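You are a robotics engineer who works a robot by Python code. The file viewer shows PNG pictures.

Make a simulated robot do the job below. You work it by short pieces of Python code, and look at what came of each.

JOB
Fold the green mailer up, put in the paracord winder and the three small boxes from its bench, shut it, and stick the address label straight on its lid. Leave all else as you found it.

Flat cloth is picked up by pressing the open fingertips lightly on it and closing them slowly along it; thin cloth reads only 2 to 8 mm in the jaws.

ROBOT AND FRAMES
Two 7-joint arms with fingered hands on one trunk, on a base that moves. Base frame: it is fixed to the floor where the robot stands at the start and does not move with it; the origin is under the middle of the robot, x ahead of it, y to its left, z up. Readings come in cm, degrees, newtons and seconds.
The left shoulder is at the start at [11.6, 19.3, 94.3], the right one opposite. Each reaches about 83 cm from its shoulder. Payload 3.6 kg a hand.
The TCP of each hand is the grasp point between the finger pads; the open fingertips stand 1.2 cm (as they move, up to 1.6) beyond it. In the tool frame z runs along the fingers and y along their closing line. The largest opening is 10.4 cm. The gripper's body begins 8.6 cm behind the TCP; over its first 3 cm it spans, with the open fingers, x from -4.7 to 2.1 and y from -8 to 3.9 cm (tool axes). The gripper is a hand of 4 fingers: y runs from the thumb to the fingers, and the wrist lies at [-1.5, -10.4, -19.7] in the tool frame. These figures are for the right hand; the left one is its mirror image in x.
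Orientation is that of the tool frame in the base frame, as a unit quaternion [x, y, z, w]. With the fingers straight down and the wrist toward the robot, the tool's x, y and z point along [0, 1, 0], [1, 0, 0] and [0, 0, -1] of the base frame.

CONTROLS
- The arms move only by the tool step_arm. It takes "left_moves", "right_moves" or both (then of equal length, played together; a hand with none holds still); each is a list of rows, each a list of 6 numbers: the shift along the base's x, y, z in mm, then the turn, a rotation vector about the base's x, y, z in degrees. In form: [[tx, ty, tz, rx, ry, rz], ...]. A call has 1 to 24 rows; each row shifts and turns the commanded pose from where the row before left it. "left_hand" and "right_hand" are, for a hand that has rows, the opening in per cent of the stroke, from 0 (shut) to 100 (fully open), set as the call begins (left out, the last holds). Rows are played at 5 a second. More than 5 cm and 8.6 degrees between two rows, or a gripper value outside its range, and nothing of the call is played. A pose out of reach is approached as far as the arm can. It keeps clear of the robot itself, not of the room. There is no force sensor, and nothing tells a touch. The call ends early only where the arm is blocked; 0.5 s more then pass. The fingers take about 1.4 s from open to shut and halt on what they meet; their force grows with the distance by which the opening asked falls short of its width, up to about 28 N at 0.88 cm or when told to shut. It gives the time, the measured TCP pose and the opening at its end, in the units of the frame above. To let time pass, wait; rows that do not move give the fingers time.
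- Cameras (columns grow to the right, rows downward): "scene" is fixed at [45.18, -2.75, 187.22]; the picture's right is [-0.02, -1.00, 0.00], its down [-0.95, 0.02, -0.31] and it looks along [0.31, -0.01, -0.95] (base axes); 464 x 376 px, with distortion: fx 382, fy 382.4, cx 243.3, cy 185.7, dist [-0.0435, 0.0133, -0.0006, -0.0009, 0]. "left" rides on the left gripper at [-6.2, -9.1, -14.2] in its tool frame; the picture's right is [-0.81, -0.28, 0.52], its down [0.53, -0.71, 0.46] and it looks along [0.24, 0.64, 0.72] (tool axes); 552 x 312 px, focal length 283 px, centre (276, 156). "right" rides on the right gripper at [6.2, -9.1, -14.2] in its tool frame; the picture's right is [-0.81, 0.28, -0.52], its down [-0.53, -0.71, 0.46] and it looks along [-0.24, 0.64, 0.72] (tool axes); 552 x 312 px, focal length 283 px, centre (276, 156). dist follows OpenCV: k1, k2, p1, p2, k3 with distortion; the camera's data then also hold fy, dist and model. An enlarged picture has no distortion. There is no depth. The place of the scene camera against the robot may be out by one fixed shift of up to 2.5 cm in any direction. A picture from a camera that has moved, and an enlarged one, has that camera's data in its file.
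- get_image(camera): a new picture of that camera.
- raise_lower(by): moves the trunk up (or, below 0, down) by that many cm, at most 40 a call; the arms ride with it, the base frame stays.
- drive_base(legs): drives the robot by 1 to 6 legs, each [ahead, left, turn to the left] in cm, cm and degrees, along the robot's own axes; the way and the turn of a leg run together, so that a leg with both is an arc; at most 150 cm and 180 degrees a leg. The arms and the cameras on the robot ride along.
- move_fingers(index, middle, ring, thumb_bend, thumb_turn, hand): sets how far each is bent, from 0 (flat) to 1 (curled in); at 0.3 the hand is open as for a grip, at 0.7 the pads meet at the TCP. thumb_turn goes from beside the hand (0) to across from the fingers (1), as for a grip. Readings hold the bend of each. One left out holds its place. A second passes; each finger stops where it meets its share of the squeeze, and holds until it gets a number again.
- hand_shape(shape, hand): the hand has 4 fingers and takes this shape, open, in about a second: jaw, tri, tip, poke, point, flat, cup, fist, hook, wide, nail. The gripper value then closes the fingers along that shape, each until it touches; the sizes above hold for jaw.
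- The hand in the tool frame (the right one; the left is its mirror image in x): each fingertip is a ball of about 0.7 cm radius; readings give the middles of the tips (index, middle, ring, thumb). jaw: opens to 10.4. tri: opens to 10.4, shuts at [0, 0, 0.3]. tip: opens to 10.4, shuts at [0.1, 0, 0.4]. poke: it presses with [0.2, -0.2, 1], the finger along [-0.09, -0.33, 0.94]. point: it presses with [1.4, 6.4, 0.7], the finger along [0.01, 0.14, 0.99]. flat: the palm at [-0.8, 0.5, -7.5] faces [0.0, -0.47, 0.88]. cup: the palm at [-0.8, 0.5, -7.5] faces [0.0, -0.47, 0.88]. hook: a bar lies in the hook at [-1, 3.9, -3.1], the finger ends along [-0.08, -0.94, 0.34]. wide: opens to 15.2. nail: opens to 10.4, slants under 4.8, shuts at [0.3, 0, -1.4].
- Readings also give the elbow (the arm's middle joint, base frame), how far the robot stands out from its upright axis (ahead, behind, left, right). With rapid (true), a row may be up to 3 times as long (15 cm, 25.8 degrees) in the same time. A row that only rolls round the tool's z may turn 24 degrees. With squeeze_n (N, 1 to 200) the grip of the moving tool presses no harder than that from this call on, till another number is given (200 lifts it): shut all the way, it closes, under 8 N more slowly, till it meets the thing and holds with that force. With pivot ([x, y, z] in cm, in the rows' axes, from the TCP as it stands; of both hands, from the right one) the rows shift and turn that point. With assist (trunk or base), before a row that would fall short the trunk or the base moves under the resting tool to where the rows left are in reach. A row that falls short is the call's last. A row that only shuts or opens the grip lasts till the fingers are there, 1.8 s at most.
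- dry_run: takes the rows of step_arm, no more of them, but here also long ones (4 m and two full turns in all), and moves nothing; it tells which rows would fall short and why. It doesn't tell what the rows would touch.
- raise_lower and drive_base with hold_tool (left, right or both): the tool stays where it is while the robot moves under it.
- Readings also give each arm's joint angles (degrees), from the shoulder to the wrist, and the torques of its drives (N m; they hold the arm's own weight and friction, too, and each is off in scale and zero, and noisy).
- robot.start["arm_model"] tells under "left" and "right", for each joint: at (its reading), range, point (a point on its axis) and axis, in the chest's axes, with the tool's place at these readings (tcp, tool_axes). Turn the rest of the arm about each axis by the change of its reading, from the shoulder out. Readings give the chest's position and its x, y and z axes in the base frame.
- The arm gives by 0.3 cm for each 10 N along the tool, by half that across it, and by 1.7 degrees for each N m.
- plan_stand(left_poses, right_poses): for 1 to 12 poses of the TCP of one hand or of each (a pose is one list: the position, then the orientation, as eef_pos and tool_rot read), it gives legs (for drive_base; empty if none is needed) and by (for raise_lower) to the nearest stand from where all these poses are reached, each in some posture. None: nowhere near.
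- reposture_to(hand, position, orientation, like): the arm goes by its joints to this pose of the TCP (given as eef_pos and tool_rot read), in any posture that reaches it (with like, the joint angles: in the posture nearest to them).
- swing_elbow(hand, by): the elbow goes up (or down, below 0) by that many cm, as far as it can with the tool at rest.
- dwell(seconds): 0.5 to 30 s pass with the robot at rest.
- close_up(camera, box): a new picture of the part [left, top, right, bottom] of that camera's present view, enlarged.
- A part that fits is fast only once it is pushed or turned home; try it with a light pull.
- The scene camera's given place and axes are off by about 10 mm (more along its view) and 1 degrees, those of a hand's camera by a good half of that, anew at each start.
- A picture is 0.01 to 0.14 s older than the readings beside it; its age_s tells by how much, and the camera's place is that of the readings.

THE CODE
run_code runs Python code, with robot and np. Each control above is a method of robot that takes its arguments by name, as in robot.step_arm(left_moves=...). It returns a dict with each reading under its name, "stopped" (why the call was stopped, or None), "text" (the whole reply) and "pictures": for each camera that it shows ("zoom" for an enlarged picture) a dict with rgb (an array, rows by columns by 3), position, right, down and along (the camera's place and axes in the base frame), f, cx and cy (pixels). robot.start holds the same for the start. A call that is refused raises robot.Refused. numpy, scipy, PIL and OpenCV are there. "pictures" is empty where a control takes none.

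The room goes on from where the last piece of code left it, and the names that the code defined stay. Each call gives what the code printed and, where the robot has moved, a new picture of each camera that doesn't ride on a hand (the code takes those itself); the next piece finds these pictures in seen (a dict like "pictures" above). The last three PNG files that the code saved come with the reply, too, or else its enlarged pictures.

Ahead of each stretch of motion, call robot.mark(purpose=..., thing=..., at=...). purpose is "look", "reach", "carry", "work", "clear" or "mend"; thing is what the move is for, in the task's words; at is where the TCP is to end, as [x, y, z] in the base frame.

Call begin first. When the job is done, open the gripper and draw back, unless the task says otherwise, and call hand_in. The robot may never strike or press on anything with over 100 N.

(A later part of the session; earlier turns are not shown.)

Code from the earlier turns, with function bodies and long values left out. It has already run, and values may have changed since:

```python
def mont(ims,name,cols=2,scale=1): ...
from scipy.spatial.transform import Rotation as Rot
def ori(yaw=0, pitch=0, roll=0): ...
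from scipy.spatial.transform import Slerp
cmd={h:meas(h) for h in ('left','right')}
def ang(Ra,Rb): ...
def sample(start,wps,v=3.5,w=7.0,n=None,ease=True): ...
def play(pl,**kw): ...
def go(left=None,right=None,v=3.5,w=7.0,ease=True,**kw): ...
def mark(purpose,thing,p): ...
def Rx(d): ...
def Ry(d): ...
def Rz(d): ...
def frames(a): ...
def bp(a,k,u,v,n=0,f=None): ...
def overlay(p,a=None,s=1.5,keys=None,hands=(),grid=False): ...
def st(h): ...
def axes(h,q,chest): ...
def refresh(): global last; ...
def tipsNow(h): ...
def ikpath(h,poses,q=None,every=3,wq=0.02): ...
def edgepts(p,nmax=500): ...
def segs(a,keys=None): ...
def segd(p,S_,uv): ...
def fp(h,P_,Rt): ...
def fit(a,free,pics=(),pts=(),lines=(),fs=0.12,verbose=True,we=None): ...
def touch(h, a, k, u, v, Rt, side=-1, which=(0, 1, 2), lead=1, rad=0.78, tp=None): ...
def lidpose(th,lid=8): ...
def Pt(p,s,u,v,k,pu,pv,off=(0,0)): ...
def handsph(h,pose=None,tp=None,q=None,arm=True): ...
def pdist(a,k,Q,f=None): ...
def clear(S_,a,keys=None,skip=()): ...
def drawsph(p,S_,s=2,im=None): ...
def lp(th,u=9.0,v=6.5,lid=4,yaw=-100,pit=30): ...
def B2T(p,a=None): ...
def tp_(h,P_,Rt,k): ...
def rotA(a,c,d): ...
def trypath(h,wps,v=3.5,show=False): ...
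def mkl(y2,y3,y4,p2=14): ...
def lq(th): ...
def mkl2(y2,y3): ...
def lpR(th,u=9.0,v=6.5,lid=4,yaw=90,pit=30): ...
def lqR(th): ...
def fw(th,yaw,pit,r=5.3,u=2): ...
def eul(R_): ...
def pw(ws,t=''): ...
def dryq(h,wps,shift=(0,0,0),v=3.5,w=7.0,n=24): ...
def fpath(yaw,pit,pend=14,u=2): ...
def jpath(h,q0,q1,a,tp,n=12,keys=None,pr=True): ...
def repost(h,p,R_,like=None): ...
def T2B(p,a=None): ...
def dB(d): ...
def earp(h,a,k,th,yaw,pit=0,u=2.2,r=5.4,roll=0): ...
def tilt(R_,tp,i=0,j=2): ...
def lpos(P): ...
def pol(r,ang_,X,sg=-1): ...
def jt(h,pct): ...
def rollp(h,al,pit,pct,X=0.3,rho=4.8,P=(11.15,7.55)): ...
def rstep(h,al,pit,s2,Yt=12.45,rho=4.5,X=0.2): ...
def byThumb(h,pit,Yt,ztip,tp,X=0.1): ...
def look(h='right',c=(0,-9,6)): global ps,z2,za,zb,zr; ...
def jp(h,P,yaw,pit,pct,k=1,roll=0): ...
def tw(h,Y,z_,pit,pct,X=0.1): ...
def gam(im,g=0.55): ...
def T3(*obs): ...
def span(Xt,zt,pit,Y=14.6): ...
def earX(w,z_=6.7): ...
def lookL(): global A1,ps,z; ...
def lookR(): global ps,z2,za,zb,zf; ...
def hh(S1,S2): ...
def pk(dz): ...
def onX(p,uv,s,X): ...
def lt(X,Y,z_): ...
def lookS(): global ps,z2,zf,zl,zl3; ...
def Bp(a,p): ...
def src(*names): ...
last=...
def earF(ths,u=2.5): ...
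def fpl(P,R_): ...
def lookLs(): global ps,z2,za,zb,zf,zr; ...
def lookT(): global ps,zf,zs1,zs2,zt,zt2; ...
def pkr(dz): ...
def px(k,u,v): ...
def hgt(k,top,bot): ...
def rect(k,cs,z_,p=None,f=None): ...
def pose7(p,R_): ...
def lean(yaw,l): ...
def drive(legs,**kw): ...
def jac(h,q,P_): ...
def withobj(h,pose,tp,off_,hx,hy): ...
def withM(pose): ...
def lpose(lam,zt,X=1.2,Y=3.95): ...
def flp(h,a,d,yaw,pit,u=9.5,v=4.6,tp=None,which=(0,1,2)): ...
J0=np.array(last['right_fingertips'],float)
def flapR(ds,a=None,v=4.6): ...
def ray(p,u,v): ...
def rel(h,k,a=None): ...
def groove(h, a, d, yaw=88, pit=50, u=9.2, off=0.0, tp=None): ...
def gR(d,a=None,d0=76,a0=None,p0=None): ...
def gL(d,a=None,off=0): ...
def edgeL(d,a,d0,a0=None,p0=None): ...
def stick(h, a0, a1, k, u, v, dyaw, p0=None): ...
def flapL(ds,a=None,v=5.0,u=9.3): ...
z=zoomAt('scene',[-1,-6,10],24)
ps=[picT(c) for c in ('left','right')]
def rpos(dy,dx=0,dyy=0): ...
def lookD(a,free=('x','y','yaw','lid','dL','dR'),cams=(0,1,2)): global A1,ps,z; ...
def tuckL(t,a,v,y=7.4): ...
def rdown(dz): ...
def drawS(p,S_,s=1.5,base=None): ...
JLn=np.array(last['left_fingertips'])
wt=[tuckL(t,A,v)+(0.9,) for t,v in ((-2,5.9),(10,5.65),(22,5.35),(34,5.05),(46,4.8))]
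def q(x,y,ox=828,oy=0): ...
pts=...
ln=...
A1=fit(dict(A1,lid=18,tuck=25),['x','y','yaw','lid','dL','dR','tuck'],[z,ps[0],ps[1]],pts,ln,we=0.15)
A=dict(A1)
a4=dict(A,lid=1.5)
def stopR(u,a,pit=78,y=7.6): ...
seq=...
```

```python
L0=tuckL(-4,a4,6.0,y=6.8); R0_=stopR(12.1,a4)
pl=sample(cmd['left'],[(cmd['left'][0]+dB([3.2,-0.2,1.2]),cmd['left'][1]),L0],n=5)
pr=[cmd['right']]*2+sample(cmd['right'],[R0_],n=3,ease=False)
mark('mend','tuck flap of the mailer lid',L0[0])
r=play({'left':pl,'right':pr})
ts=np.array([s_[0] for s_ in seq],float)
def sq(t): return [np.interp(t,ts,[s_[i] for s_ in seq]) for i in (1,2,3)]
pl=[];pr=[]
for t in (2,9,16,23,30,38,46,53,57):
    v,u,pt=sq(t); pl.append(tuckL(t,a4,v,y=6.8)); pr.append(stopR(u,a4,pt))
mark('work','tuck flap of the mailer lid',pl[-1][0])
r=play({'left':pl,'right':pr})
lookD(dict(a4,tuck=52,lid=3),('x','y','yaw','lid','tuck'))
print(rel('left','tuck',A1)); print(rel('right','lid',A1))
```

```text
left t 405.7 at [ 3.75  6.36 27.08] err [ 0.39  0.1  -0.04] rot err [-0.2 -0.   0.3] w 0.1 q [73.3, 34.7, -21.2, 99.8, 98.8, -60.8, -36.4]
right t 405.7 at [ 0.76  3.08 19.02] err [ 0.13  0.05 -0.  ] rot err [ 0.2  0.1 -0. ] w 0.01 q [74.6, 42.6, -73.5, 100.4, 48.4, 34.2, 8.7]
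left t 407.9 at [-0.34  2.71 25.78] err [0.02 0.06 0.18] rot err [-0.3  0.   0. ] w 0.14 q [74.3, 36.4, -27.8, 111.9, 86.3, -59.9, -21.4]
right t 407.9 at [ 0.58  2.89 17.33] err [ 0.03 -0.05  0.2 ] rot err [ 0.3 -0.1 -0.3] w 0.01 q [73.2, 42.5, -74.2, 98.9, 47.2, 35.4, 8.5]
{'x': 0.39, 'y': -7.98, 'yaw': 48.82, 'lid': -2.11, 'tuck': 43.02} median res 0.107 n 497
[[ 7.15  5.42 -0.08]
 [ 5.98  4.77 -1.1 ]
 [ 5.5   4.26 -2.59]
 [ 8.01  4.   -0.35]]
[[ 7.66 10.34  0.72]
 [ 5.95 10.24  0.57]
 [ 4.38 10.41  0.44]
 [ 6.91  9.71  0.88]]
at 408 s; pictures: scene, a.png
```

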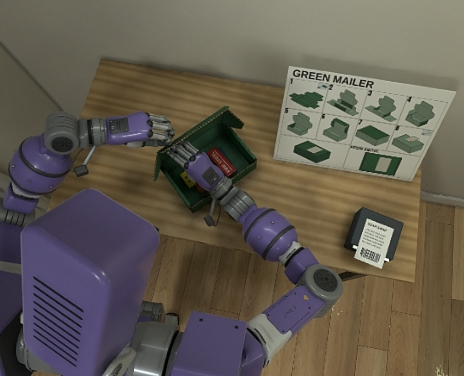

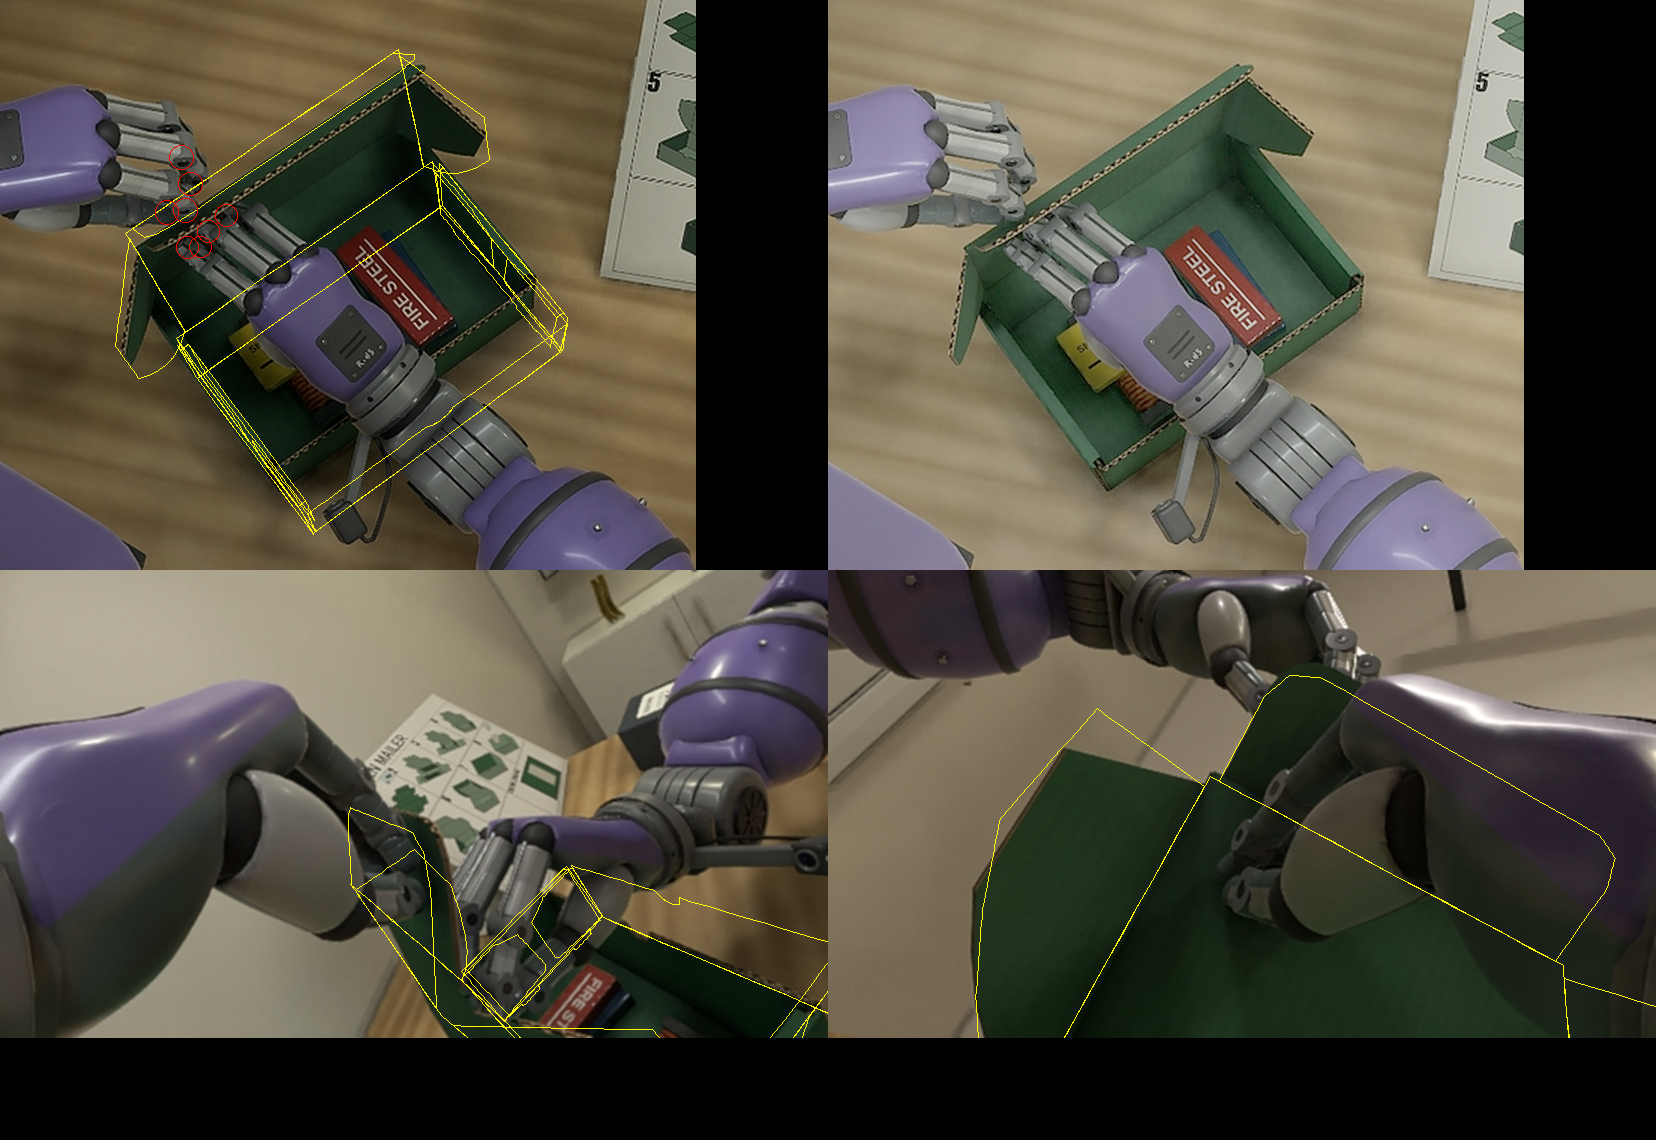

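```python
pts=[(z,q(1251,68),'lid',-10.5,14.5),(z,q(966,249),'lid',10.5,14.5),(z,q(1312,133),'dR',11.55,6.35),(z,q(1302,154),'dR',6.4,6.35),(z,q(950,355),'dL',11.55,6.35),(z,q(958,364),'dL',6.4,6.35),(z,q(1359,282),'F',-11.28,7.2),(z,q(1098,467),'F',11.28,7.2)]
ln=[(z,q(1150,140),'tuck',(-8,6.65),(8,6.65)),(z,q(1225,92),'tuck',(-8,6.65),(8,6.65)),(z,q(1040,215),'tuck',(-8,6.65),(8,6.65))]
A1=fit(dict(a4,x=2,y=-4.5,yaw=47,lid=18,tuck=20),['x','y','yaw','lid','dL','dR','tuck'],[],pts,ln,fs=0.3)
A1=fit(A1,['x','y','yaw','lid','dL','dR','tuck'],[z,ps[0],ps[1]],pts,ln,we=0.15)
mont([overlay(z,A1,1.5,hands=['left','right']),gam(overlay(z,None,1.5)),overlay(ps[0],A1,1.5),overlay(ps[1],A1,1.5)],'a.png')
print(rel('left','tuck',A1)); print(rel('right','lid',A1)); st('left'); st('right')
```

```text
{'x': 3.12, 'y': -4.79, 'yaw': 48.32, 'lid': 19.43, 'dL': 45.11, 'dR': 69.26, 'tuck': 17.47} median res 0.042 n 19
{'x': 3.01, 'y': -4.95, 'yaw': 48.54, 'lid': 18.57, 'dL': 45.02, 'dR': 70.15, 'tuck': 18.64} median res 0.01 n 516
[[ 7.14  5.05 -0.87]
 [ 5.98  4.46 -1.94]
 [ 5.5   4.04 -3.47]
 [ 8.01  3.65 -1.24]]
[[ 7.67 10.88  0.94]
 [ 5.95 10.73  0.83]
 [ 4.39 10.85  0.65]
 [ 6.91 10.35  1.31]]
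left bend [0.71, 0.66, 0.67, 0.69, 1.0] tips [[-0.53, 0.79, 0.21], [1.08, 1.2, 0.47], [2.66, 1.23, -0.01], [-0.01, -0.81, 0.33]] tq [7.88, 3.36, 4.87, 4.38, 0.92, -0.14, 0.06] 
 tipsT [[-0.56, 1.79, 26.04], [1.12, 1.94, 26.11], [2.48, 2.76, 26.57], [-0.51, 3.16, 25.05]]
right bend [0.71, 0.72, 0.71, 0.71, 1.0] tips [[0.57, 0.33, 0.39], [-1.14, 0.17, 0.21], [-2.7, 0.28, 0.01], [-0.12, -0.35, 0.15]] tq [9.01, 1.33, 8.09, 3.5, 0.27, 0.47, 0.03] 
 tipsT [[0.31, 3.57, 17.57], [1.69, 2.54, 17.45], [2.96, 1.62, 17.6], [0.72, 2.89, 16.96]]
at 408 s; pictures: a.png
```

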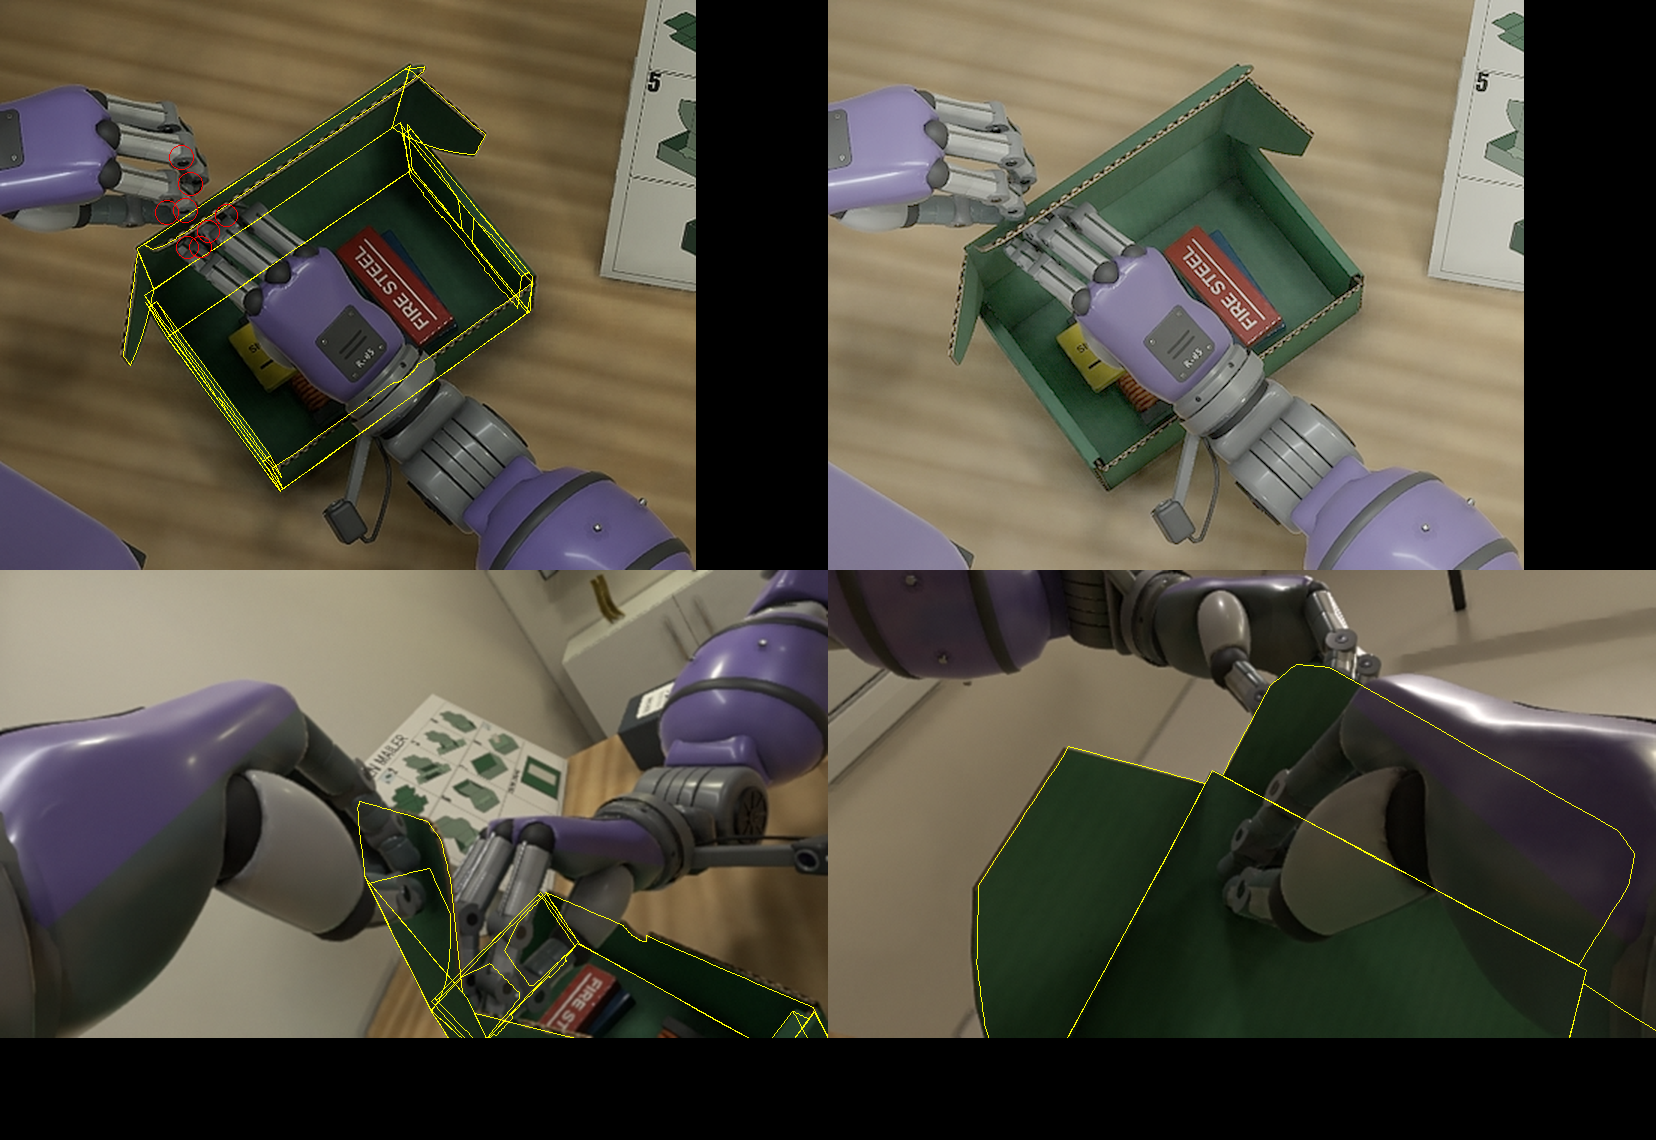

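```python
A=dict(A1); yb=A['yaw']
JO=np.array([[-0.6,5.9,0.3],[1.1,5.9,0.4],[2.8,6,0],[0,-6,0.2]])
def three(t,a,vA=4.7,yA=6.0,yC=8.6,yaw=116,gA=1.0,gC=1.0,tp=JO):
    b=dict(a,tuck=t); f=frames(b); PA=bp(b,'tuck',yA,vA,-gA,f); D=np.linalg.norm(tp[0]-tp[3])
    us=np.linspace(0,12,1201); Q=np.array([bp(b,'lid',yC,u,-gC,f) for u in us]); i=np.abs(np.linalg.norm(Q-PA,axis=1)-D).argmin(); PC=Q[i]
    e=(PA-PC)/np.linalg.norm(PA-PC); fw=Rz(a['yaw']-yaw)@np.array([1.,0,0]); zz=fw-e*(fw@e); zz/=np.linalg.norm(zz)
    et=(tp[0]-tp[3])/D; zt=np.array([0,0,1.])-et*et[2]; zt/=np.linalg.norm(zt)
    R_=np.c_[np.cross(e,zz),e,zz]@np.c_[np.cross(et,zt),et,zt].T
    return PA-R_@tp[0],R_,us[i]
a4=dict(A,lid=10,tuck=0)
def stopR(u,a,pit=78,y=8.6,yaw=6):
    return touch('right',a,'lid',y,u,ori(a['yaw']+yaw,pit),side=1,lead=0,tp=J0,rad=0.7)
seq=((-6,5.0,12.4,80),(5,4.9,12.4,80),(19,4.8,12.3,80),(35,4.7,11.8,80),(50,4.7,11.0,79),(65,4.7,10.2,78),(80,4.7,9.3,77),(98,4.7,8.2,76))
WL=[];WR=[]
for t,v,u,pt in seq:
    b=dict(a4,tuck=max(t,0)); p,R_,uC=three(t,a4,v); wr_=stopR(u,a4,pt); WL.append((p,R_)); WR.append(wr_)
    Sl=handsph('left',(p,R_),tp=JO,arm=False); Sr=handsph('right',wr_,tp=J0,arm=False)
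    print(t,round(uC,1),T2B(p).round(1),'wrist',(p+R_@np.array([1.5,-10.4,-19.7])).round(0),clear(Sl,b)[:3],clear(Sr,b)[1:4],hh(Sl,Sr))
pre=[(cmd['left'][0]+dB([3.5,0.3,0.6]),cmd['left'][1]),(WL[0][0]+dB([3.0,1,1.5]),WL[0][1])]
print(dryq('left',pre+WL),dryq('right',WR)); Q=trypath('left',pre+WL)
```

```text
-6 7.8 [ 8.5  7.4 20.9] wrist [-5. 26. 15.] [(0.3, 'lid', 'thumb'), (0.8, 'tuck', 'f0'), (0.9, 'dL', 'thumb')] [(1.0, 'tuck', 'f1'), (1.3, 'dL', 'f0'), (3.8, 'oL', 'cam')] (np.float64(2.9), 'thumb', 'thumb')
5 7.8 [ 8.   7.4 21. ] wrist [-5. 26. 16.] [(0.3, 'lid', 'thumb'), (0.3, 'tuck', 'f0'), (0.9, 'dL', 'thumb')] [(1.0, 'tuck', 'f1'), (1.3, 'dL', 'f0'), (3.8, 'oL', 'cam')] (np.float64(2.8), 'thumb', 'thumb')
19 7.8 [ 7.4  7.4 20.9] wrist [-5. 26. 17.] [(0.3, 'lid', 'thumb'), (0.3, 'tuck', 'f0'), (0.9, 'dL', 'thumb')] [(1.1, 'tuck', 'f1'), (1.3, 'dL', 'f0'), (3.7, 'oL', 'cam')] (np.float64(2.5), 'f0', 'f1')
35 7.7 [ 6.8  7.4 20.6] wrist [-5. 26. 18.] [(0.3, 'lid', 'thumb'), (0.3, 'tuck', 'f0'), (0.8, 'dL', 'thumb')] [(1.0, 'tuck', 'f1'), (1.3, 'dL', 'f0'), (3.3, 'F', 'cam')] (np.float64(1.9), 'f0', 'f1')
50 7.4 [ 6.3  7.4 20.1] wrist [-5. 26. 18.] [(0.2, 'lid', 'thumb'), (0.3, 'tuck', 'f0'), (0.8, 'dL', 'thumb')] [(0.7, 'tuck', 'f1'), (1.3, 'dL', 'f0'), (2.8, 'oL', 'cam')] (np.float64(1.8), 'f0', 'f1')
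65 6.8 [ 5.9  7.4 19.4] wrist [-6. 25. 18.] [(0.3, 'lid', 'thumb'), (0.3, 'tuck', 'f0'), (0.7, 'dL', 'thumb')] [(0.7, 'tuck', 'f1'), (1.3, 'dL', 'f0'), (2.5, 'F', 'cam')] (np.float64(1.4), 'f0', 'f1')
80 6.0 [ 5.7  7.4 18.4] wrist [-6. 25. 18.] [(0.2, 'lid', 'thumb'), (0.3, 'tuck', 'f0'), (0.6, 'dL', 'thumb')] [(0.6, 'tuck', 'f1'), (1.3, 'dL', 'f0'), (2.0, 'F', 'cam')] (np.float64(1.1), 'f0', 'f1')
98 4.8 [ 5.6  7.4 17.1] wrist [-6. 25. 17.] [(0.2, 'lid', 'thumb'), (0.3, 'tuck', 'f0'), (0.6, 'dL', 'thumb')] [(-0.0, 'lid', 'f1'), (1.3, 'dL', 'f0'), (1.5, 'F', 'cam')] (np.float64(0.6), 'f0', 'f1')
every row is in reach every row is in reach
left n 15 maxerr 0.0 at 4 maxstep [6. 5. 4. 4. 5. 4. 7.] min [ 46.  13. -27.  90.  89. -62. -94.] max [ 75.  37.   0. 109. 121. -54. -24.] end [ 46.  16.  -4.  99. 108. -62. -94.]
at 408 s; pictures: scene
```

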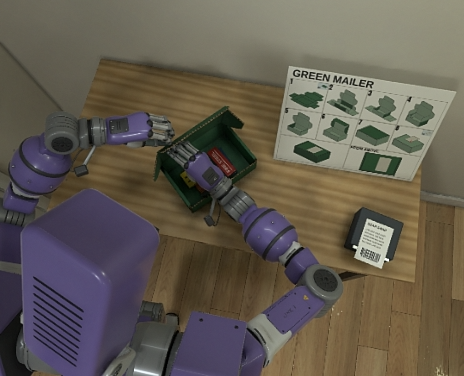

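```python
Rm=Slerp([0,1],Rot.from_matrix([cmd['left'][1],WL[0][1]]))
pend=WL[0][0]+dB([1.0,0,0])
mark('mend','tuck flap of the mailer lid',pend)
wl=[(B2T([9.0,7.8,26.6]),Rm(0.12).as_matrix()),(B2T([12.3,8.3,24.5]),Rm(0.5).as_matrix()),(B2T([11.6,7.8,21.6]),Rm(0.92).as_matrix()),(pend,WL[0][1],1.2)]
pl=sample(cmd['left'],wl,n=12); print([T2B(x[0]).round(1).tolist() for x in pl])
pr=[cmd['right']]*2+sample(cmd['right'],[WR[0]],n=5); pr+=[pr[-1]]*(len(pl)-len(pr))
r=play({'left':pl[:2],'right':pr[:2]}) if False else None
# fingers open from the start; they are slow enough that the hand is clear before they spread
for i,x in enumerate(pl):
    fr=min(1,(i+0.5)/7); tp=JLn*(1-fr)+JO*fr; print(i,clear(handsph('left',x,tp=tp,arm=False),dict(a4,tuck=2,lid=11))[:2])
```

```text
[[4.8, 7.6, 25.8], [7.5, 7.7, 26.3], [9.5, 7.9, 26.3], [10.5, 8.0, 25.6], [11.6, 8.2, 25.0], [12.2, 8.3, 24.2], [12.0, 8.1, 23.4], [11.8, 8.0, 22.5], [11.6, 7.8, 21.7], [10.8, 7.6, 21.3], [9.9, 7.5, 21.0], [9.5, 7.4, 20.9]]
0 [(-0.7, 'tuck', 'thumb'), (2.8, 'lid', 'thumb')]
1 [(-0.1, 'tuck', 'f0'), (2.9, 'lid', 'thumb')]
2 [(1.7, 'tuck', 'f0'), (3.8, 'lid', 'thumb')]
3 [(2.6, 'tuck', 'f0'), (4.3, 'lid', 'thumb')]
4 [(3.6, 'tuck', 'f0'), (5.2, 'dL', 'thumb')]
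5 [(4.3, 'tuck', 'f0'), (5.6, 'dL', 'thumb')]
6 [(4.2, 'tuck', 'f0'), (5.1, 'dL', 'thumb')]
7 [(4.2, 'tuck', 'f0'), (4.5, 'dL', 'thumb')]
8 [(3.8, 'lid', 'thumb'), (4.0, 'dL', 'thumb')]
9 [(2.9, 'lid', 'thumb'), (3.1, 'dL', 'thumb')]
10 [(1.9, 'lid', 'thumb'), (2.4, 'dL', 'thumb')]
11 [(1.4, 'lid', 'thumb'), (2.0, 'dL', 'thumb')]
at 408 s; pictures: none, as the robot has not moved
```

```python
r=play({'left':pl,'right':pr},left_hand=100)
print(last['left_shape'])
lookD(dict(a4,tuck=2,lid=10),('x','y','yaw','lid','tuck'))
print(rel('left','lid',A1)); print(rel('right','lid',A1)); st('left')
```

```text
left t 410.8 at [ 3.94  7.12 20.67] err [ 0.17  0.06 -0.23] rot err [ 0.   0.2 -0.1] w 9.68 q [48.5, 14.0, -1.1, 88.8, 122.7, -58.8, -76.0]
right t 410.8 at [ 0.94  4.73 19.2 ] err [0.06 0.05 0.07] rot err [-0.2  0.   0. ] w 0.01 q [68.1, 38.2, -67.6, 102.3, 55.4, 30.9, -5.9]
tip
{'x': 3.2, 'y': -4.95, 'yaw': 48.45, 'lid': 9.68, 'tuck': 5.78} median res 0.049 n 361
[[ 5.91 18.83 -2.95]
 [11.24 13.49 -5.44]
 [11.44 13.09 -7.18]
 [ 8.79  7.58 -1.97]]
[[ 8.72 12.36  0.94]
 [ 7.   12.24  0.97]
 [ 5.44 12.48  0.88]
 [ 8.   11.76  1.27]]
left bend [0.3, 0.93, 0.95, 0.35, 0.98] tips [[-0.02, 5.76, 0.22], [0.9, -0.44, -4.66], [2.43, -0.72, -5.56], [-0.04, -5.89, 0.08]] tq [8.7, 3.06, 2.62, 7.34, 0.71, 0.19, 0.03] 
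 tipsT [[5.05, 6.05, 26.22], [3.0, 11.77, 21.11], [4.02, 13.23, 20.86], [2.87, 7.92, 14.93]]
at 413 s; pictures: scene, a.png
```

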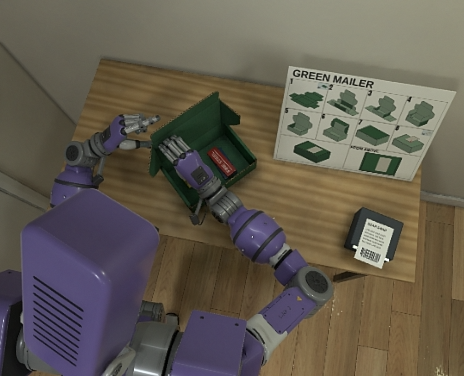

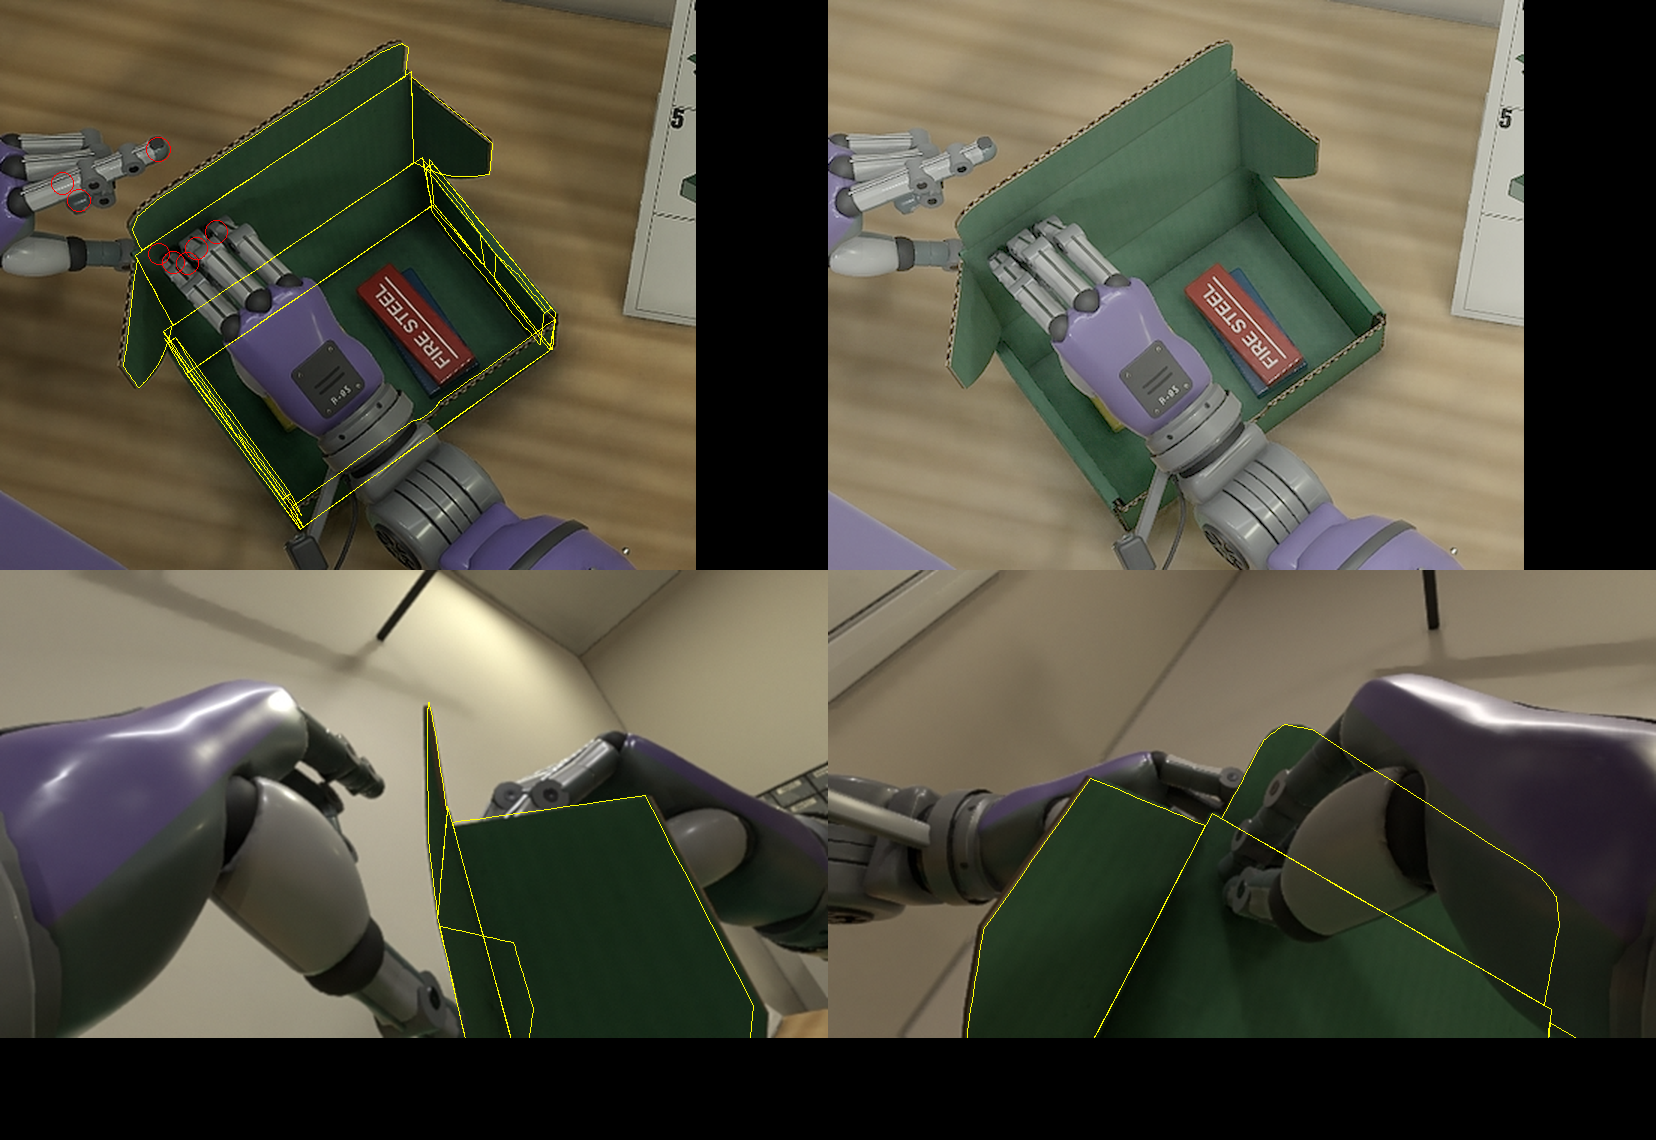

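```python
A=dict(A1); yb=A['yaw']; a4=dict(A,lid=10,tuck=0)
TPo=np.array([[-0.02,5.85,0.22],[0.9,-0.44,-4.66],[2.43,-0.72,-5.56],[-0.04,-5.95,0.08]])
ts=np.array([s_[0] for s_ in seq],float)
def sq(t): return [np.interp(t,ts,[s_[i] for s_ in seq]) for i in (1,2,3)]
def both(t,a):
    v,u,pt=sq(t); return three(t,a,v,gA=0.9,gC=0.92,tp=TPo)[:2],stopR(u,a,pt)
pl=[];pr=[]
for t in (-3,5,12,19,26,33,40,47,53,56):
    l_,r_=both(t,a4); pl.append(l_); pr.append(r_)
mark('work','tuck flap of the mailer lid',pl[-1][0])
r=play({'left':pl,'right':pr})
lookD(dict(a4,tuck=42,lid=12),('x','y','yaw','lid','tuck'))
print(rel('left','tuck',A1)[0],rel('left','lid',A1)[3]); print(rel('right','lid',A1)); st('left'); st('right')
```

```text
left t 415.9 at [ 1.74  4.59 19.88] err [0.25 0.29 0.18] rot err [-0.2 -0.   0.4] w 8.77 q [48.8, 17.7, -5.2, 96.7, 113.2, -61.5, -89.1]
right t 415.9 at [ 1.08  4.69 17.62] err [-0.1  -0.1   0.19] rot err [ 0.1 -0.1 -0.1] w 0.01 q [67.5, 38.0, -68.3, 100.7, 54.4, 31.5, -5.3]
{'x': 3.64, 'y': -3.94, 'yaw': 44.4, 'lid': 18.79, 'tuck': 35.37} median res 0.081 n 436
[ 5.85  4.46 -1.3 ] [ 8.57  7.72 -0.71]
[[ 8.6  11.19  0.87]
 [ 6.88 11.05  0.81]
 [ 5.31 11.13  0.74]
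 [ 7.85 10.65  1.26]]
left bend [0.29, 0.93, 0.95, 0.38, 0.98] tips [[0.07, 6.09, 0.1], [0.9, -0.44, -4.66], [2.43, -0.72, -5.56], [-0.02, -5.62, 0.23]] tq [6.85, 1.6, -2.39, 6.91, 0.19, -1.79, 0.12] 
 tipsT [[1.03, 1.68, 25.19], [0.37, 8.87, 21.46], [1.31, 10.28, 22.04], [2.59, 7.02, 14.88]]
right bend [0.71, 0.72, 0.71, 0.71, 1.0] tips [[0.57, 0.33, 0.39], [-1.14, 0.17, 0.21], [-2.69, 0.22, -0.02], [-0.12, -0.35, 0.15]] tq [9.37, 0.63, 7.17, 3.26, 0.22, -0.25, -0.03] 
 tipsT [[0.88, 5.38, 17.87], [2.15, 4.22, 17.75], [3.28, 3.14, 17.84], [1.23, 4.68, 17.25]]
at 418 s; pictures: scene, a.png
```

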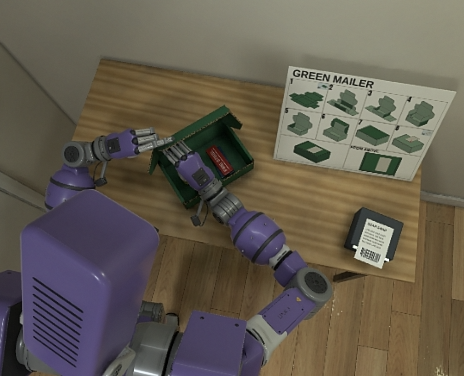

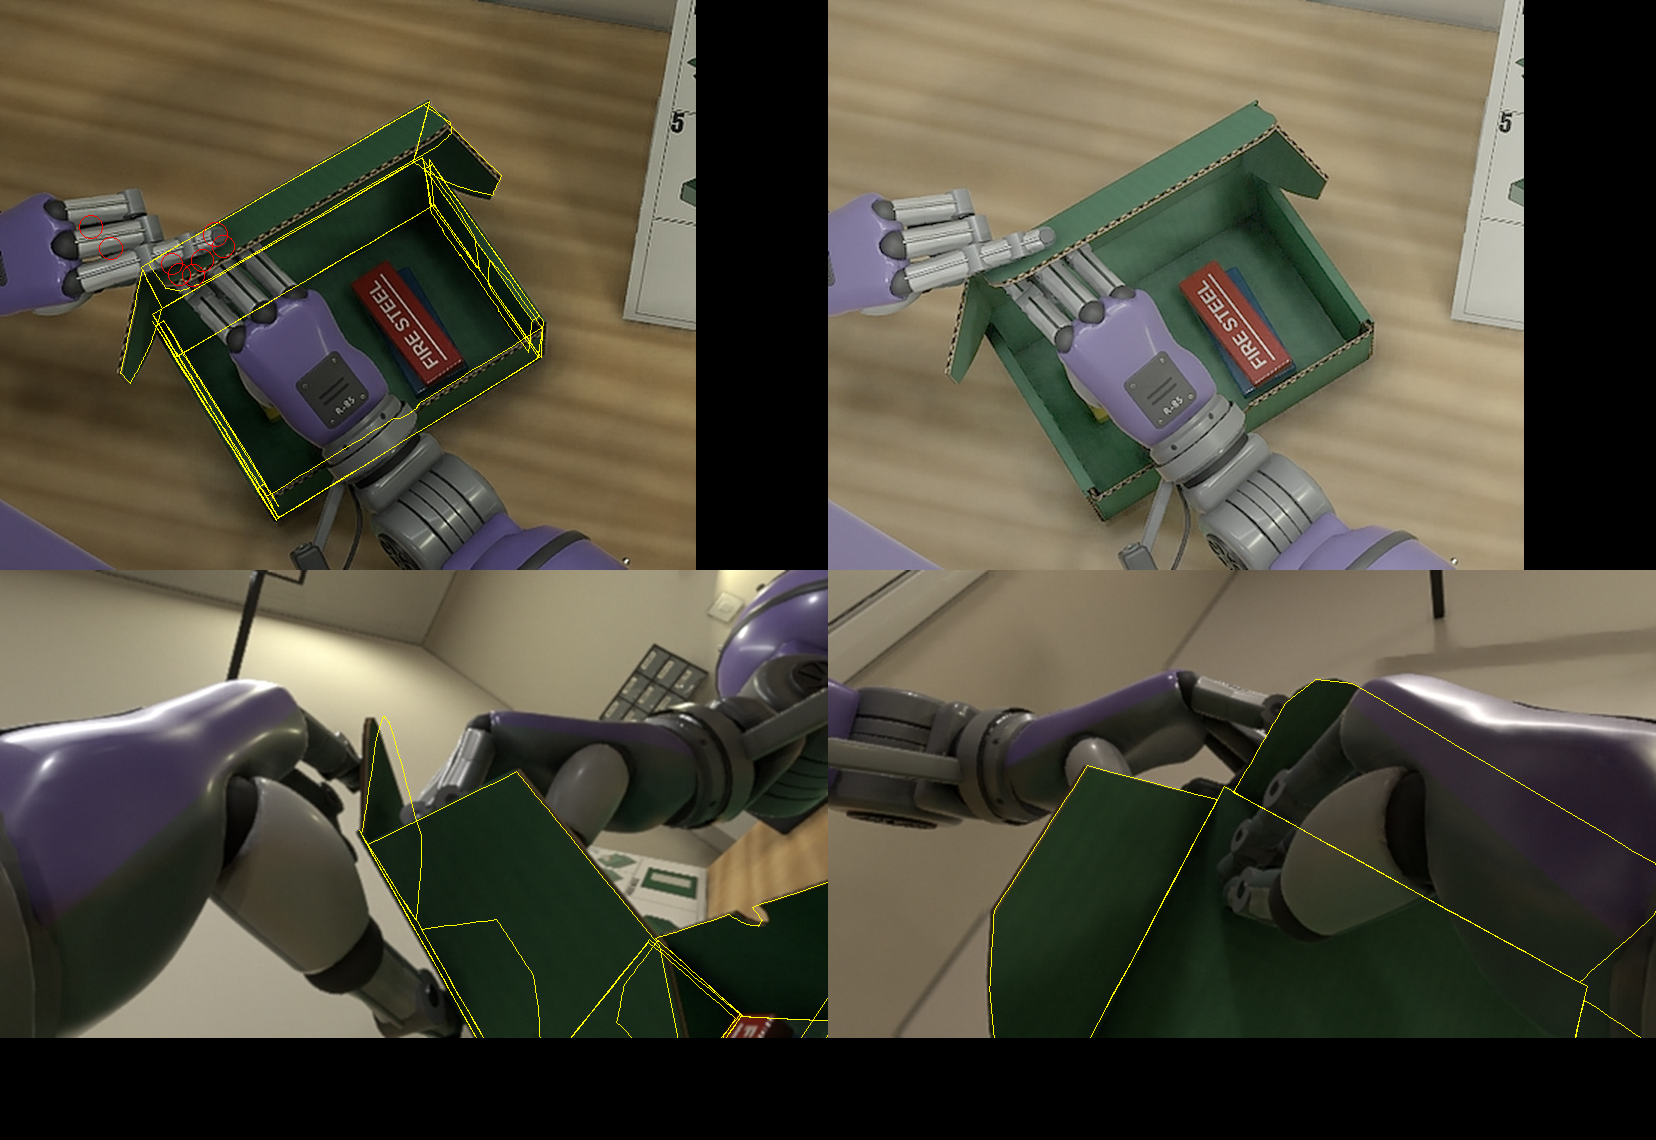

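```python
ln=[(z,q(1150,198),'tuck',(-8,6.65),(8,6.65)),(z,q(1240,148),'tuck',(-8,6.65),(8,6.65)),(z,q(1080,240),'tuck',(-8,6.65),(8,6.65))]
pts=[(ps[0],q(371,718,0,570),'tuck',8.7,6.4)]
A1=fit(dict(A1,tuck=29),['x','y','yaw','lid','dL','dR','tuck'],[z,ps[0],ps[1]],pts,ln,we=0.15)
A=dict(A1); yb=A['yaw']
print(rel('left','tuck')[0],rel('left','lid')[3]); print(rel('right','lid'))
TPo=np.array(last['left_fingertips'])
print('cmd tips', ((cmd['left'][0]+TPo@cmd['left'][1].T-frames(A)['tuck'][0])@np.array(frames(A)['tuck'][1:]).T)[0].round(2),((cmd['left'][0]+TPo@cmd['left'][1].T-frames(A)['lid'][0])@np.array(frames(A)['lid'][1:]).T)[3].round(2))
def stopR(u,a,pit=78,y=8.6,yaw=10,rad=0.7): return touch('right',a,'lid',y,u,ori(a['yaw']+yaw,pit),side=1,lead=0,tp=J0,rad=rad)
seq=((30,4.5,11.1,79),(40,4.6,10.7,80),(50,4.7,10.2,81),(65,4.8,9.4,82),(80,4.9,8.5,82),(92,5.0,7.8,82),(102,5.0,7.2,82))
for t,v,u,pt in seq:
    b=dict(A,tuck=t); p,R_,uC=three(t,A,v,yA=5.9,yC=8.5,yaw=112,gA=0.8,gC=0.5,tp=TPo); wr_=stopR(u,A,pt)
    Sl=handsph('left',(p,R_),tp=TPo,arm=False); Sr=handsph('right',wr_,tp=J0,arm=False)
    print(t,round(uC,1),T2B(p).round(1),round(ang(R_,cmd['left'][1]),1),T2B(wr_[0]).round(1),clear(Sl,b)[:3],clear(Sr,b)[:4],hh(Sl,Sr))
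print(T2B(cmd['left'][0]),T2B(cmd['right'][0]))
mont([overlay(z,A1,1.5,hands=['left','right']),overlay(ps[0],A1,1.5)],'a.png')
```

```text
{'x': 3.6, 'y': -3.91, 'yaw': 44.31, 'lid': 18.81, 'dL': 47.07, 'dR': 74.27, 'tuck': 28.56} median res 0.016 n 441
[ 5.8   4.58 -0.77] [ 8.53  7.72 -0.7 ]
[[ 8.55 11.19  0.87]
 [ 6.83 11.05  0.81]
 [ 5.26 11.13  0.73]
 [ 7.8  10.65  1.26]]
cmd tips [ 5.76  4.72 -0.34] [ 8.49  7.64 -0.31]
30 7.6 [ 4.5  7.4 19.7] 1.4 [ 4.1  7.9 17.4] [(-0.2, 'lid', 'thumb'), (0.1, 'tuck', 'f0'), (0.3, 'dL', 'thumb')] [(-0.0, 'lid', 'f2'), (0.8, 'tuck', 'f1'), (1.4, 'dL', 'f0'), (3.8, 'F', 'cam')] (np.float64(1.9), 'thumb', 'thumb')
40 7.5 [ 4.2  7.4 19.5] 3.1 [ 4.2  7.9 17. ] [(-0.2, 'lid', 'thumb'), (0.1, 'tuck', 'f0'), (0.2, 'dL', 'thumb')] [(-0.0, 'lid', 'f2'), (0.8, 'tuck', 'f1'), (1.4, 'dL', 'f0'), (3.2, 'F', 'cam')] (np.float64(1.6), 'thumb', 'thumb')
50 7.3 [ 3.9  7.4 19.1] 7.1 [ 4.4  7.9 16.5] [(-0.3, 'lid', 'thumb'), (0.1, 'dL', 'thumb'), (0.1, 'tuck', 'f0')] [(-0.0, 'lid', 'f2'), (0.9, 'tuck', 'f1'), (1.4, 'dL', 'f0'), (2.5, 'F', 'wrist')] (np.float64(1.3), 'thumb', 'thumb')
65 6.8 [ 3.6  7.4 18.3] 12.4 [ 4.6  7.9 15.7] [(-0.3, 'lid', 'f1'), (-0.3, 'tuck', 'f1'), (-0.2, 'dL', 'f1')] [(-0.0, 'lid', 'f2'), (1.1, 'tuck', 'f1'), (1.4, 'dL', 'f0'), (1.5, 'F', 'wrist')] (np.float64(1.1), 'thumb', 'thumb')
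80 6.0 [ 3.5  7.4 17.3] 16.4 [ 4.8  7.9 14.9] [(-0.8, 'tuck', 'f1'), (-0.7, 'dL', 'f1'), (-0.2, 'lid', 'thumb')] [(-0.0, 'lid', 'f2'), (0.7, 'F', 'wrist'), (1.0, 'tuck', 'f1'), (1.4, 'dL', 'f0')] (np.float64(1.1), 'thumb', 'thumb')
92 5.1 [ 3.6  7.4 16.4] 18.4 [ 5.   7.9 14.2] [(-0.8, 'lid', 'f2'), (-0.6, 'dL', 'f1'), (-0.6, 'tuck', 'f2')] [(-0.0, 'F', 'wrist'), (-0.0, 'lid', 'f2'), (0.3, 'tuck', 'f1'), (1.2, 'eFL', 'cam')] (np.float64(0.8), 'f0', 'f1')
102 4.3 [ 3.8  7.4 15.5] 18.7 [ 5.1  7.9 13.6] [(-0.9, 'tuck', 'f1'), (-0.7, 'lid', 'f2'), (-0.6, 'dL', 'f2')] [(-0.6, 'F', 'wrist'), (-0.1, 'tuck', 'f1'), (-0.0, 'lid', 'f2'), (1.1, 'eFL', 'cam')] (np.float64(0.5), 'f0', 'f1')
[ 4.23  7.34 19.7 ] [ 4.35  7.91 17.43]
at 418 s; pictures: a.png
```

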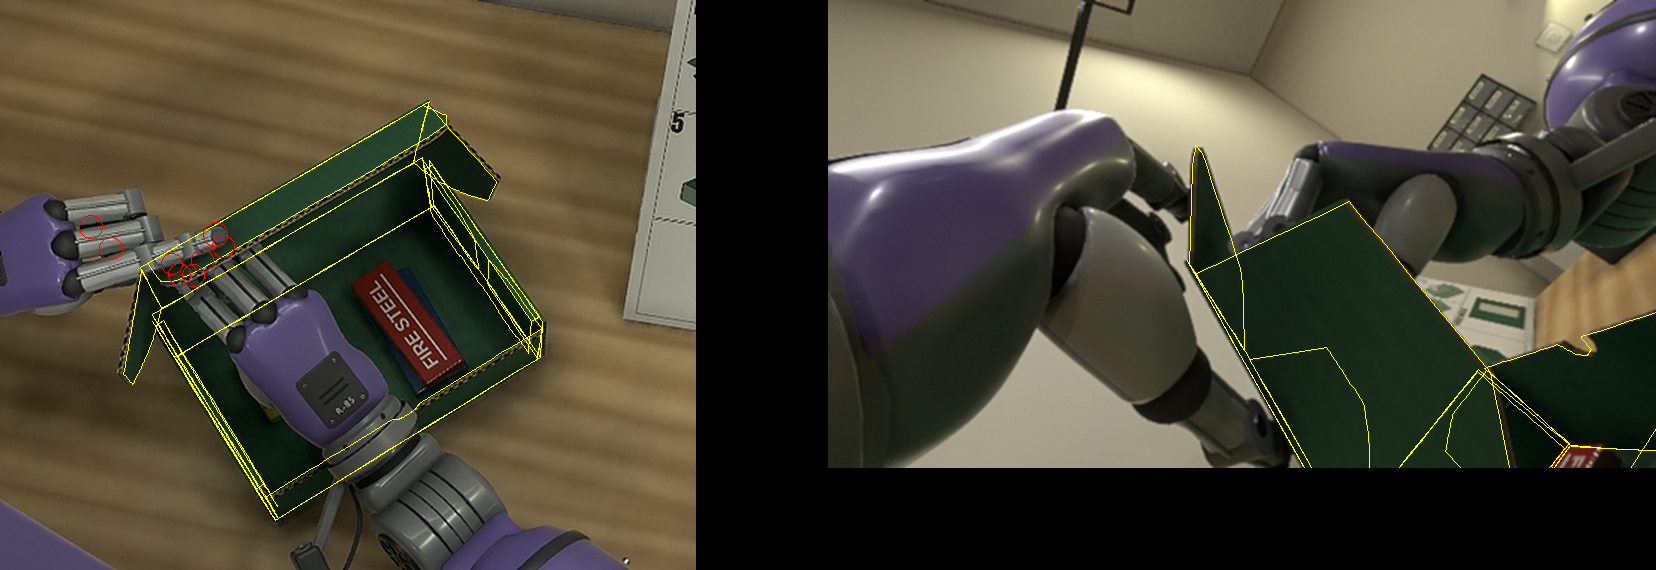

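```python
seq=((30,4.7,11.1,79,112,5.8),(40,4.75,10.7,79,115,6.0),(50,4.8,10.2,80,118,6.3),(65,4.9,9.4,80,122,6.6),(80,5.0,8.5,79,125,6.9),(95,5.1,7.6,78,127,7.1))
ts=np.array([s_[0] for s_ in seq],float)
def both(t,a):
    v,u,pt,yw,yA=[np.interp(t,ts,[s_[i] for s_ in seq]) for i in (1,2,3,4,5)]
    return three(t,a,v,yA=yA,yC=8.5+(yA-5.8)*0.3,yaw=yw,gA=0.45,gC=0.33,tp=TPo)[:2],stopR(u,a,pt,rad=0.45,y=8.6+(yA-5.8)*0.3)
pl=[];pr=[]
for t in (34,40,47,54,61,68,75,82,89,94):
    l_,r_=both(t,A); pl.append(l_); pr.append(r_); b=dict(A,tuck=t)
    Sl=handsph('left',(l_[0]+dB([0.35,0,0.15]),l_[1]),tp=TPo,arm=False); Sr=handsph('right',(r_[0]-dB([0.25,0,0]),r_[1]),tp=J0,arm=False)
    print(t,T2B(l_[0]).round(1),clear(Sl,b,skip=('thumb','f0'))[:2],clear(Sr,b)[:3],hh(Sl,Sr))
print(dryq('left',pl),dryq('right',pr))
```

```text
34 [ 4.1  7.4 19.6] [(0.9, 'lid', 'f1'), (1.1, 'tuck', 'f1')] [(-0.0, 'lid', 'f2'), (0.7, 'tuck', 'f1'), (1.4, 'dL', 'f0')] (np.float64(1.9), 'thumb', 'thumb')
40 [ 4.   7.5 19.3] [(0.7, 'lid', 'f1'), (0.9, 'tuck', 'f1')] [(-0.0, 'lid', 'f2'), (0.7, 'tuck', 'f1'), (1.3, 'dL', 'f0')] (np.float64(1.8), 'thumb', 'thumb')
47 [ 3.8  7.6 19. ] [(0.5, 'lid', 'f1'), (0.6, 'tuck', 'f1')] [(-0.0, 'lid', 'f2'), (0.7, 'tuck', 'f1'), (1.3, 'dL', 'f0')] (np.float64(1.7), 'thumb', 'thumb')
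54 [ 3.7  7.7 18.6] [(0.1, 'lid', 'f1'), (0.3, 'tuck', 'f1')] [(-0.0, 'lid', 'f2'), (0.8, 'tuck', 'f1'), (1.2, 'dL', 'f0')] (np.float64(1.5), 'f0', 'f1')
61 [ 3.6  7.8 18.2] [(-0.2, 'lid', 'f1'), (0.0, 'tuck', 'f1')] [(-0.0, 'lid', 'f2'), (0.9, 'tuck', 'f1'), (1.2, 'dL', 'f0')] (np.float64(1.4), 'f0', 'f1')
68 [ 3.5  7.9 17.8] [(-0.6, 'lid', 'f1'), (-0.1, 'tuck', 'f1')] [(-0.0, 'lid', 'f2'), (1.0, 'tuck', 'f1'), (1.2, 'dL', 'f0')] (np.float64(1.2), 'f0', 'f1')
75 [ 3.5  8.  17.3] [(-0.6, 'lid', 'f1'), (-0.4, 'dL', 'f1')] [(-0.0, 'lid', 'f2'), (0.8, 'tuck', 'f1'), (1.1, 'dL', 'f0')] (np.float64(0.9), 'f0', 'f1')
82 [ 3.5  8.1 16.7] [(-0.7, 'dL', 'f1'), (-0.5, 'lid', 'f1')] [(-0.0, 'lid', 'f2'), (0.4, 'tuck', 'f1'), (1.1, 'dL', 'f0')] (np.float64(0.7), 'f0', 'f1')
89 [ 3.6  8.1 16.2] [(-0.8, 'tuck', 'f1'), (-0.7, 'dL', 'f1')] [(-0.1, 'tuck', 'f1'), (-0.0, 'lid', 'f2'), (1.1, 'dL', 'f0')] (np.float64(0.4), 'f0', 'f1')
94 [ 3.7  8.2 15.7] [(-0.8, 'tuck', 'f1'), (-0.7, 'dL', 'f1')] [(-0.4, 'tuck', 'f1'), (-0.0, 'lid', 'f2'), (1.0, 'F', 'wrist')] (np.float64(0.3), 'f0', 'f1')
every row is in reach every row is in reach
at 421 s; pictures: scene
```

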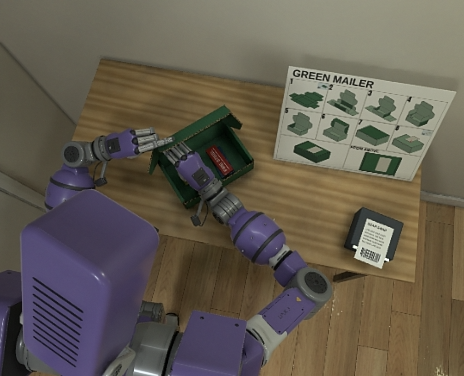

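```python
for t in (60,80,94):
    b=dict(A,tuck=t); res=[]
    for yw in (96,104,112,120):
        for yA in (6,7,8):
            for yC in (8.5,9.3):
                p,R_,uC=three(t,A,5.0,yA=yA,yC=yC,yaw=yw,gA=0.8,gC=0.75,tp=TPo); S_=handsph('left',(p,R_),tp=TPo,arm=False)
                c1=clear(S_,b,['lid','tuck','dL','B'],skip=('thumb','f0'))[0][0]; c2=clear([s_ for s_ in S_ if s_[2]=='thumb'][:-2],b,['lid','dL','B'])[0][0]; c3=clear([s_ for s_ in S_ if s_[2]=='f0'][:-1],b,['tuck'])[0][0]
                res.append((min(c1,c2+0.3,c3+0.3),yw,yA,yC,c1,c2,c3))
    print(t,sorted(res)[::-1][:5])
```

```text
60 [(0.5, 120, 8, 9.3, 0.7, 0.8, 0.2), (0.5, 112, 7, 9.3, 0.6, 0.6, 0.2), (0.4, 120, 8, 8.5, 0.4, 0.6, 0.2), (0.4, 120, 7, 9.3, 0.4, 0.8, 0.3), (0.4, 112, 8, 9.3, 1.0, 0.7, 0.1)]
80 [(0.0, 120, 8, 9.3, 0.0, 0.8, 0.1), (-0.0, 112, 8, 9.3, -0.0, 0.6, -0.0), (-0.1, 120, 7, 9.3, -0.1, 0.7, 0.2), (-0.1, 112, 7, 9.3, -0.1, 0.6, 0.1), (-0.1, 104, 8, 9.3, -0.1, 0.5, -0.2)]
94 [(-0.4, 112, 8, 9.3, -0.4, 0.6, -0.1), (-0.5, 120, 8, 9.3, -0.5, 0.7, -0.1), (-0.5, 104, 8, 9.3, -0.5, 0.5, -0.2), (-0.5, 104, 7, 8.5, -0.5, 0.0, -0.3), (-0.5, 96, 7, 9.3, -0.5, 0.3, -0.2)]
at 421 s; pictures: none, as the robot has not moved
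```

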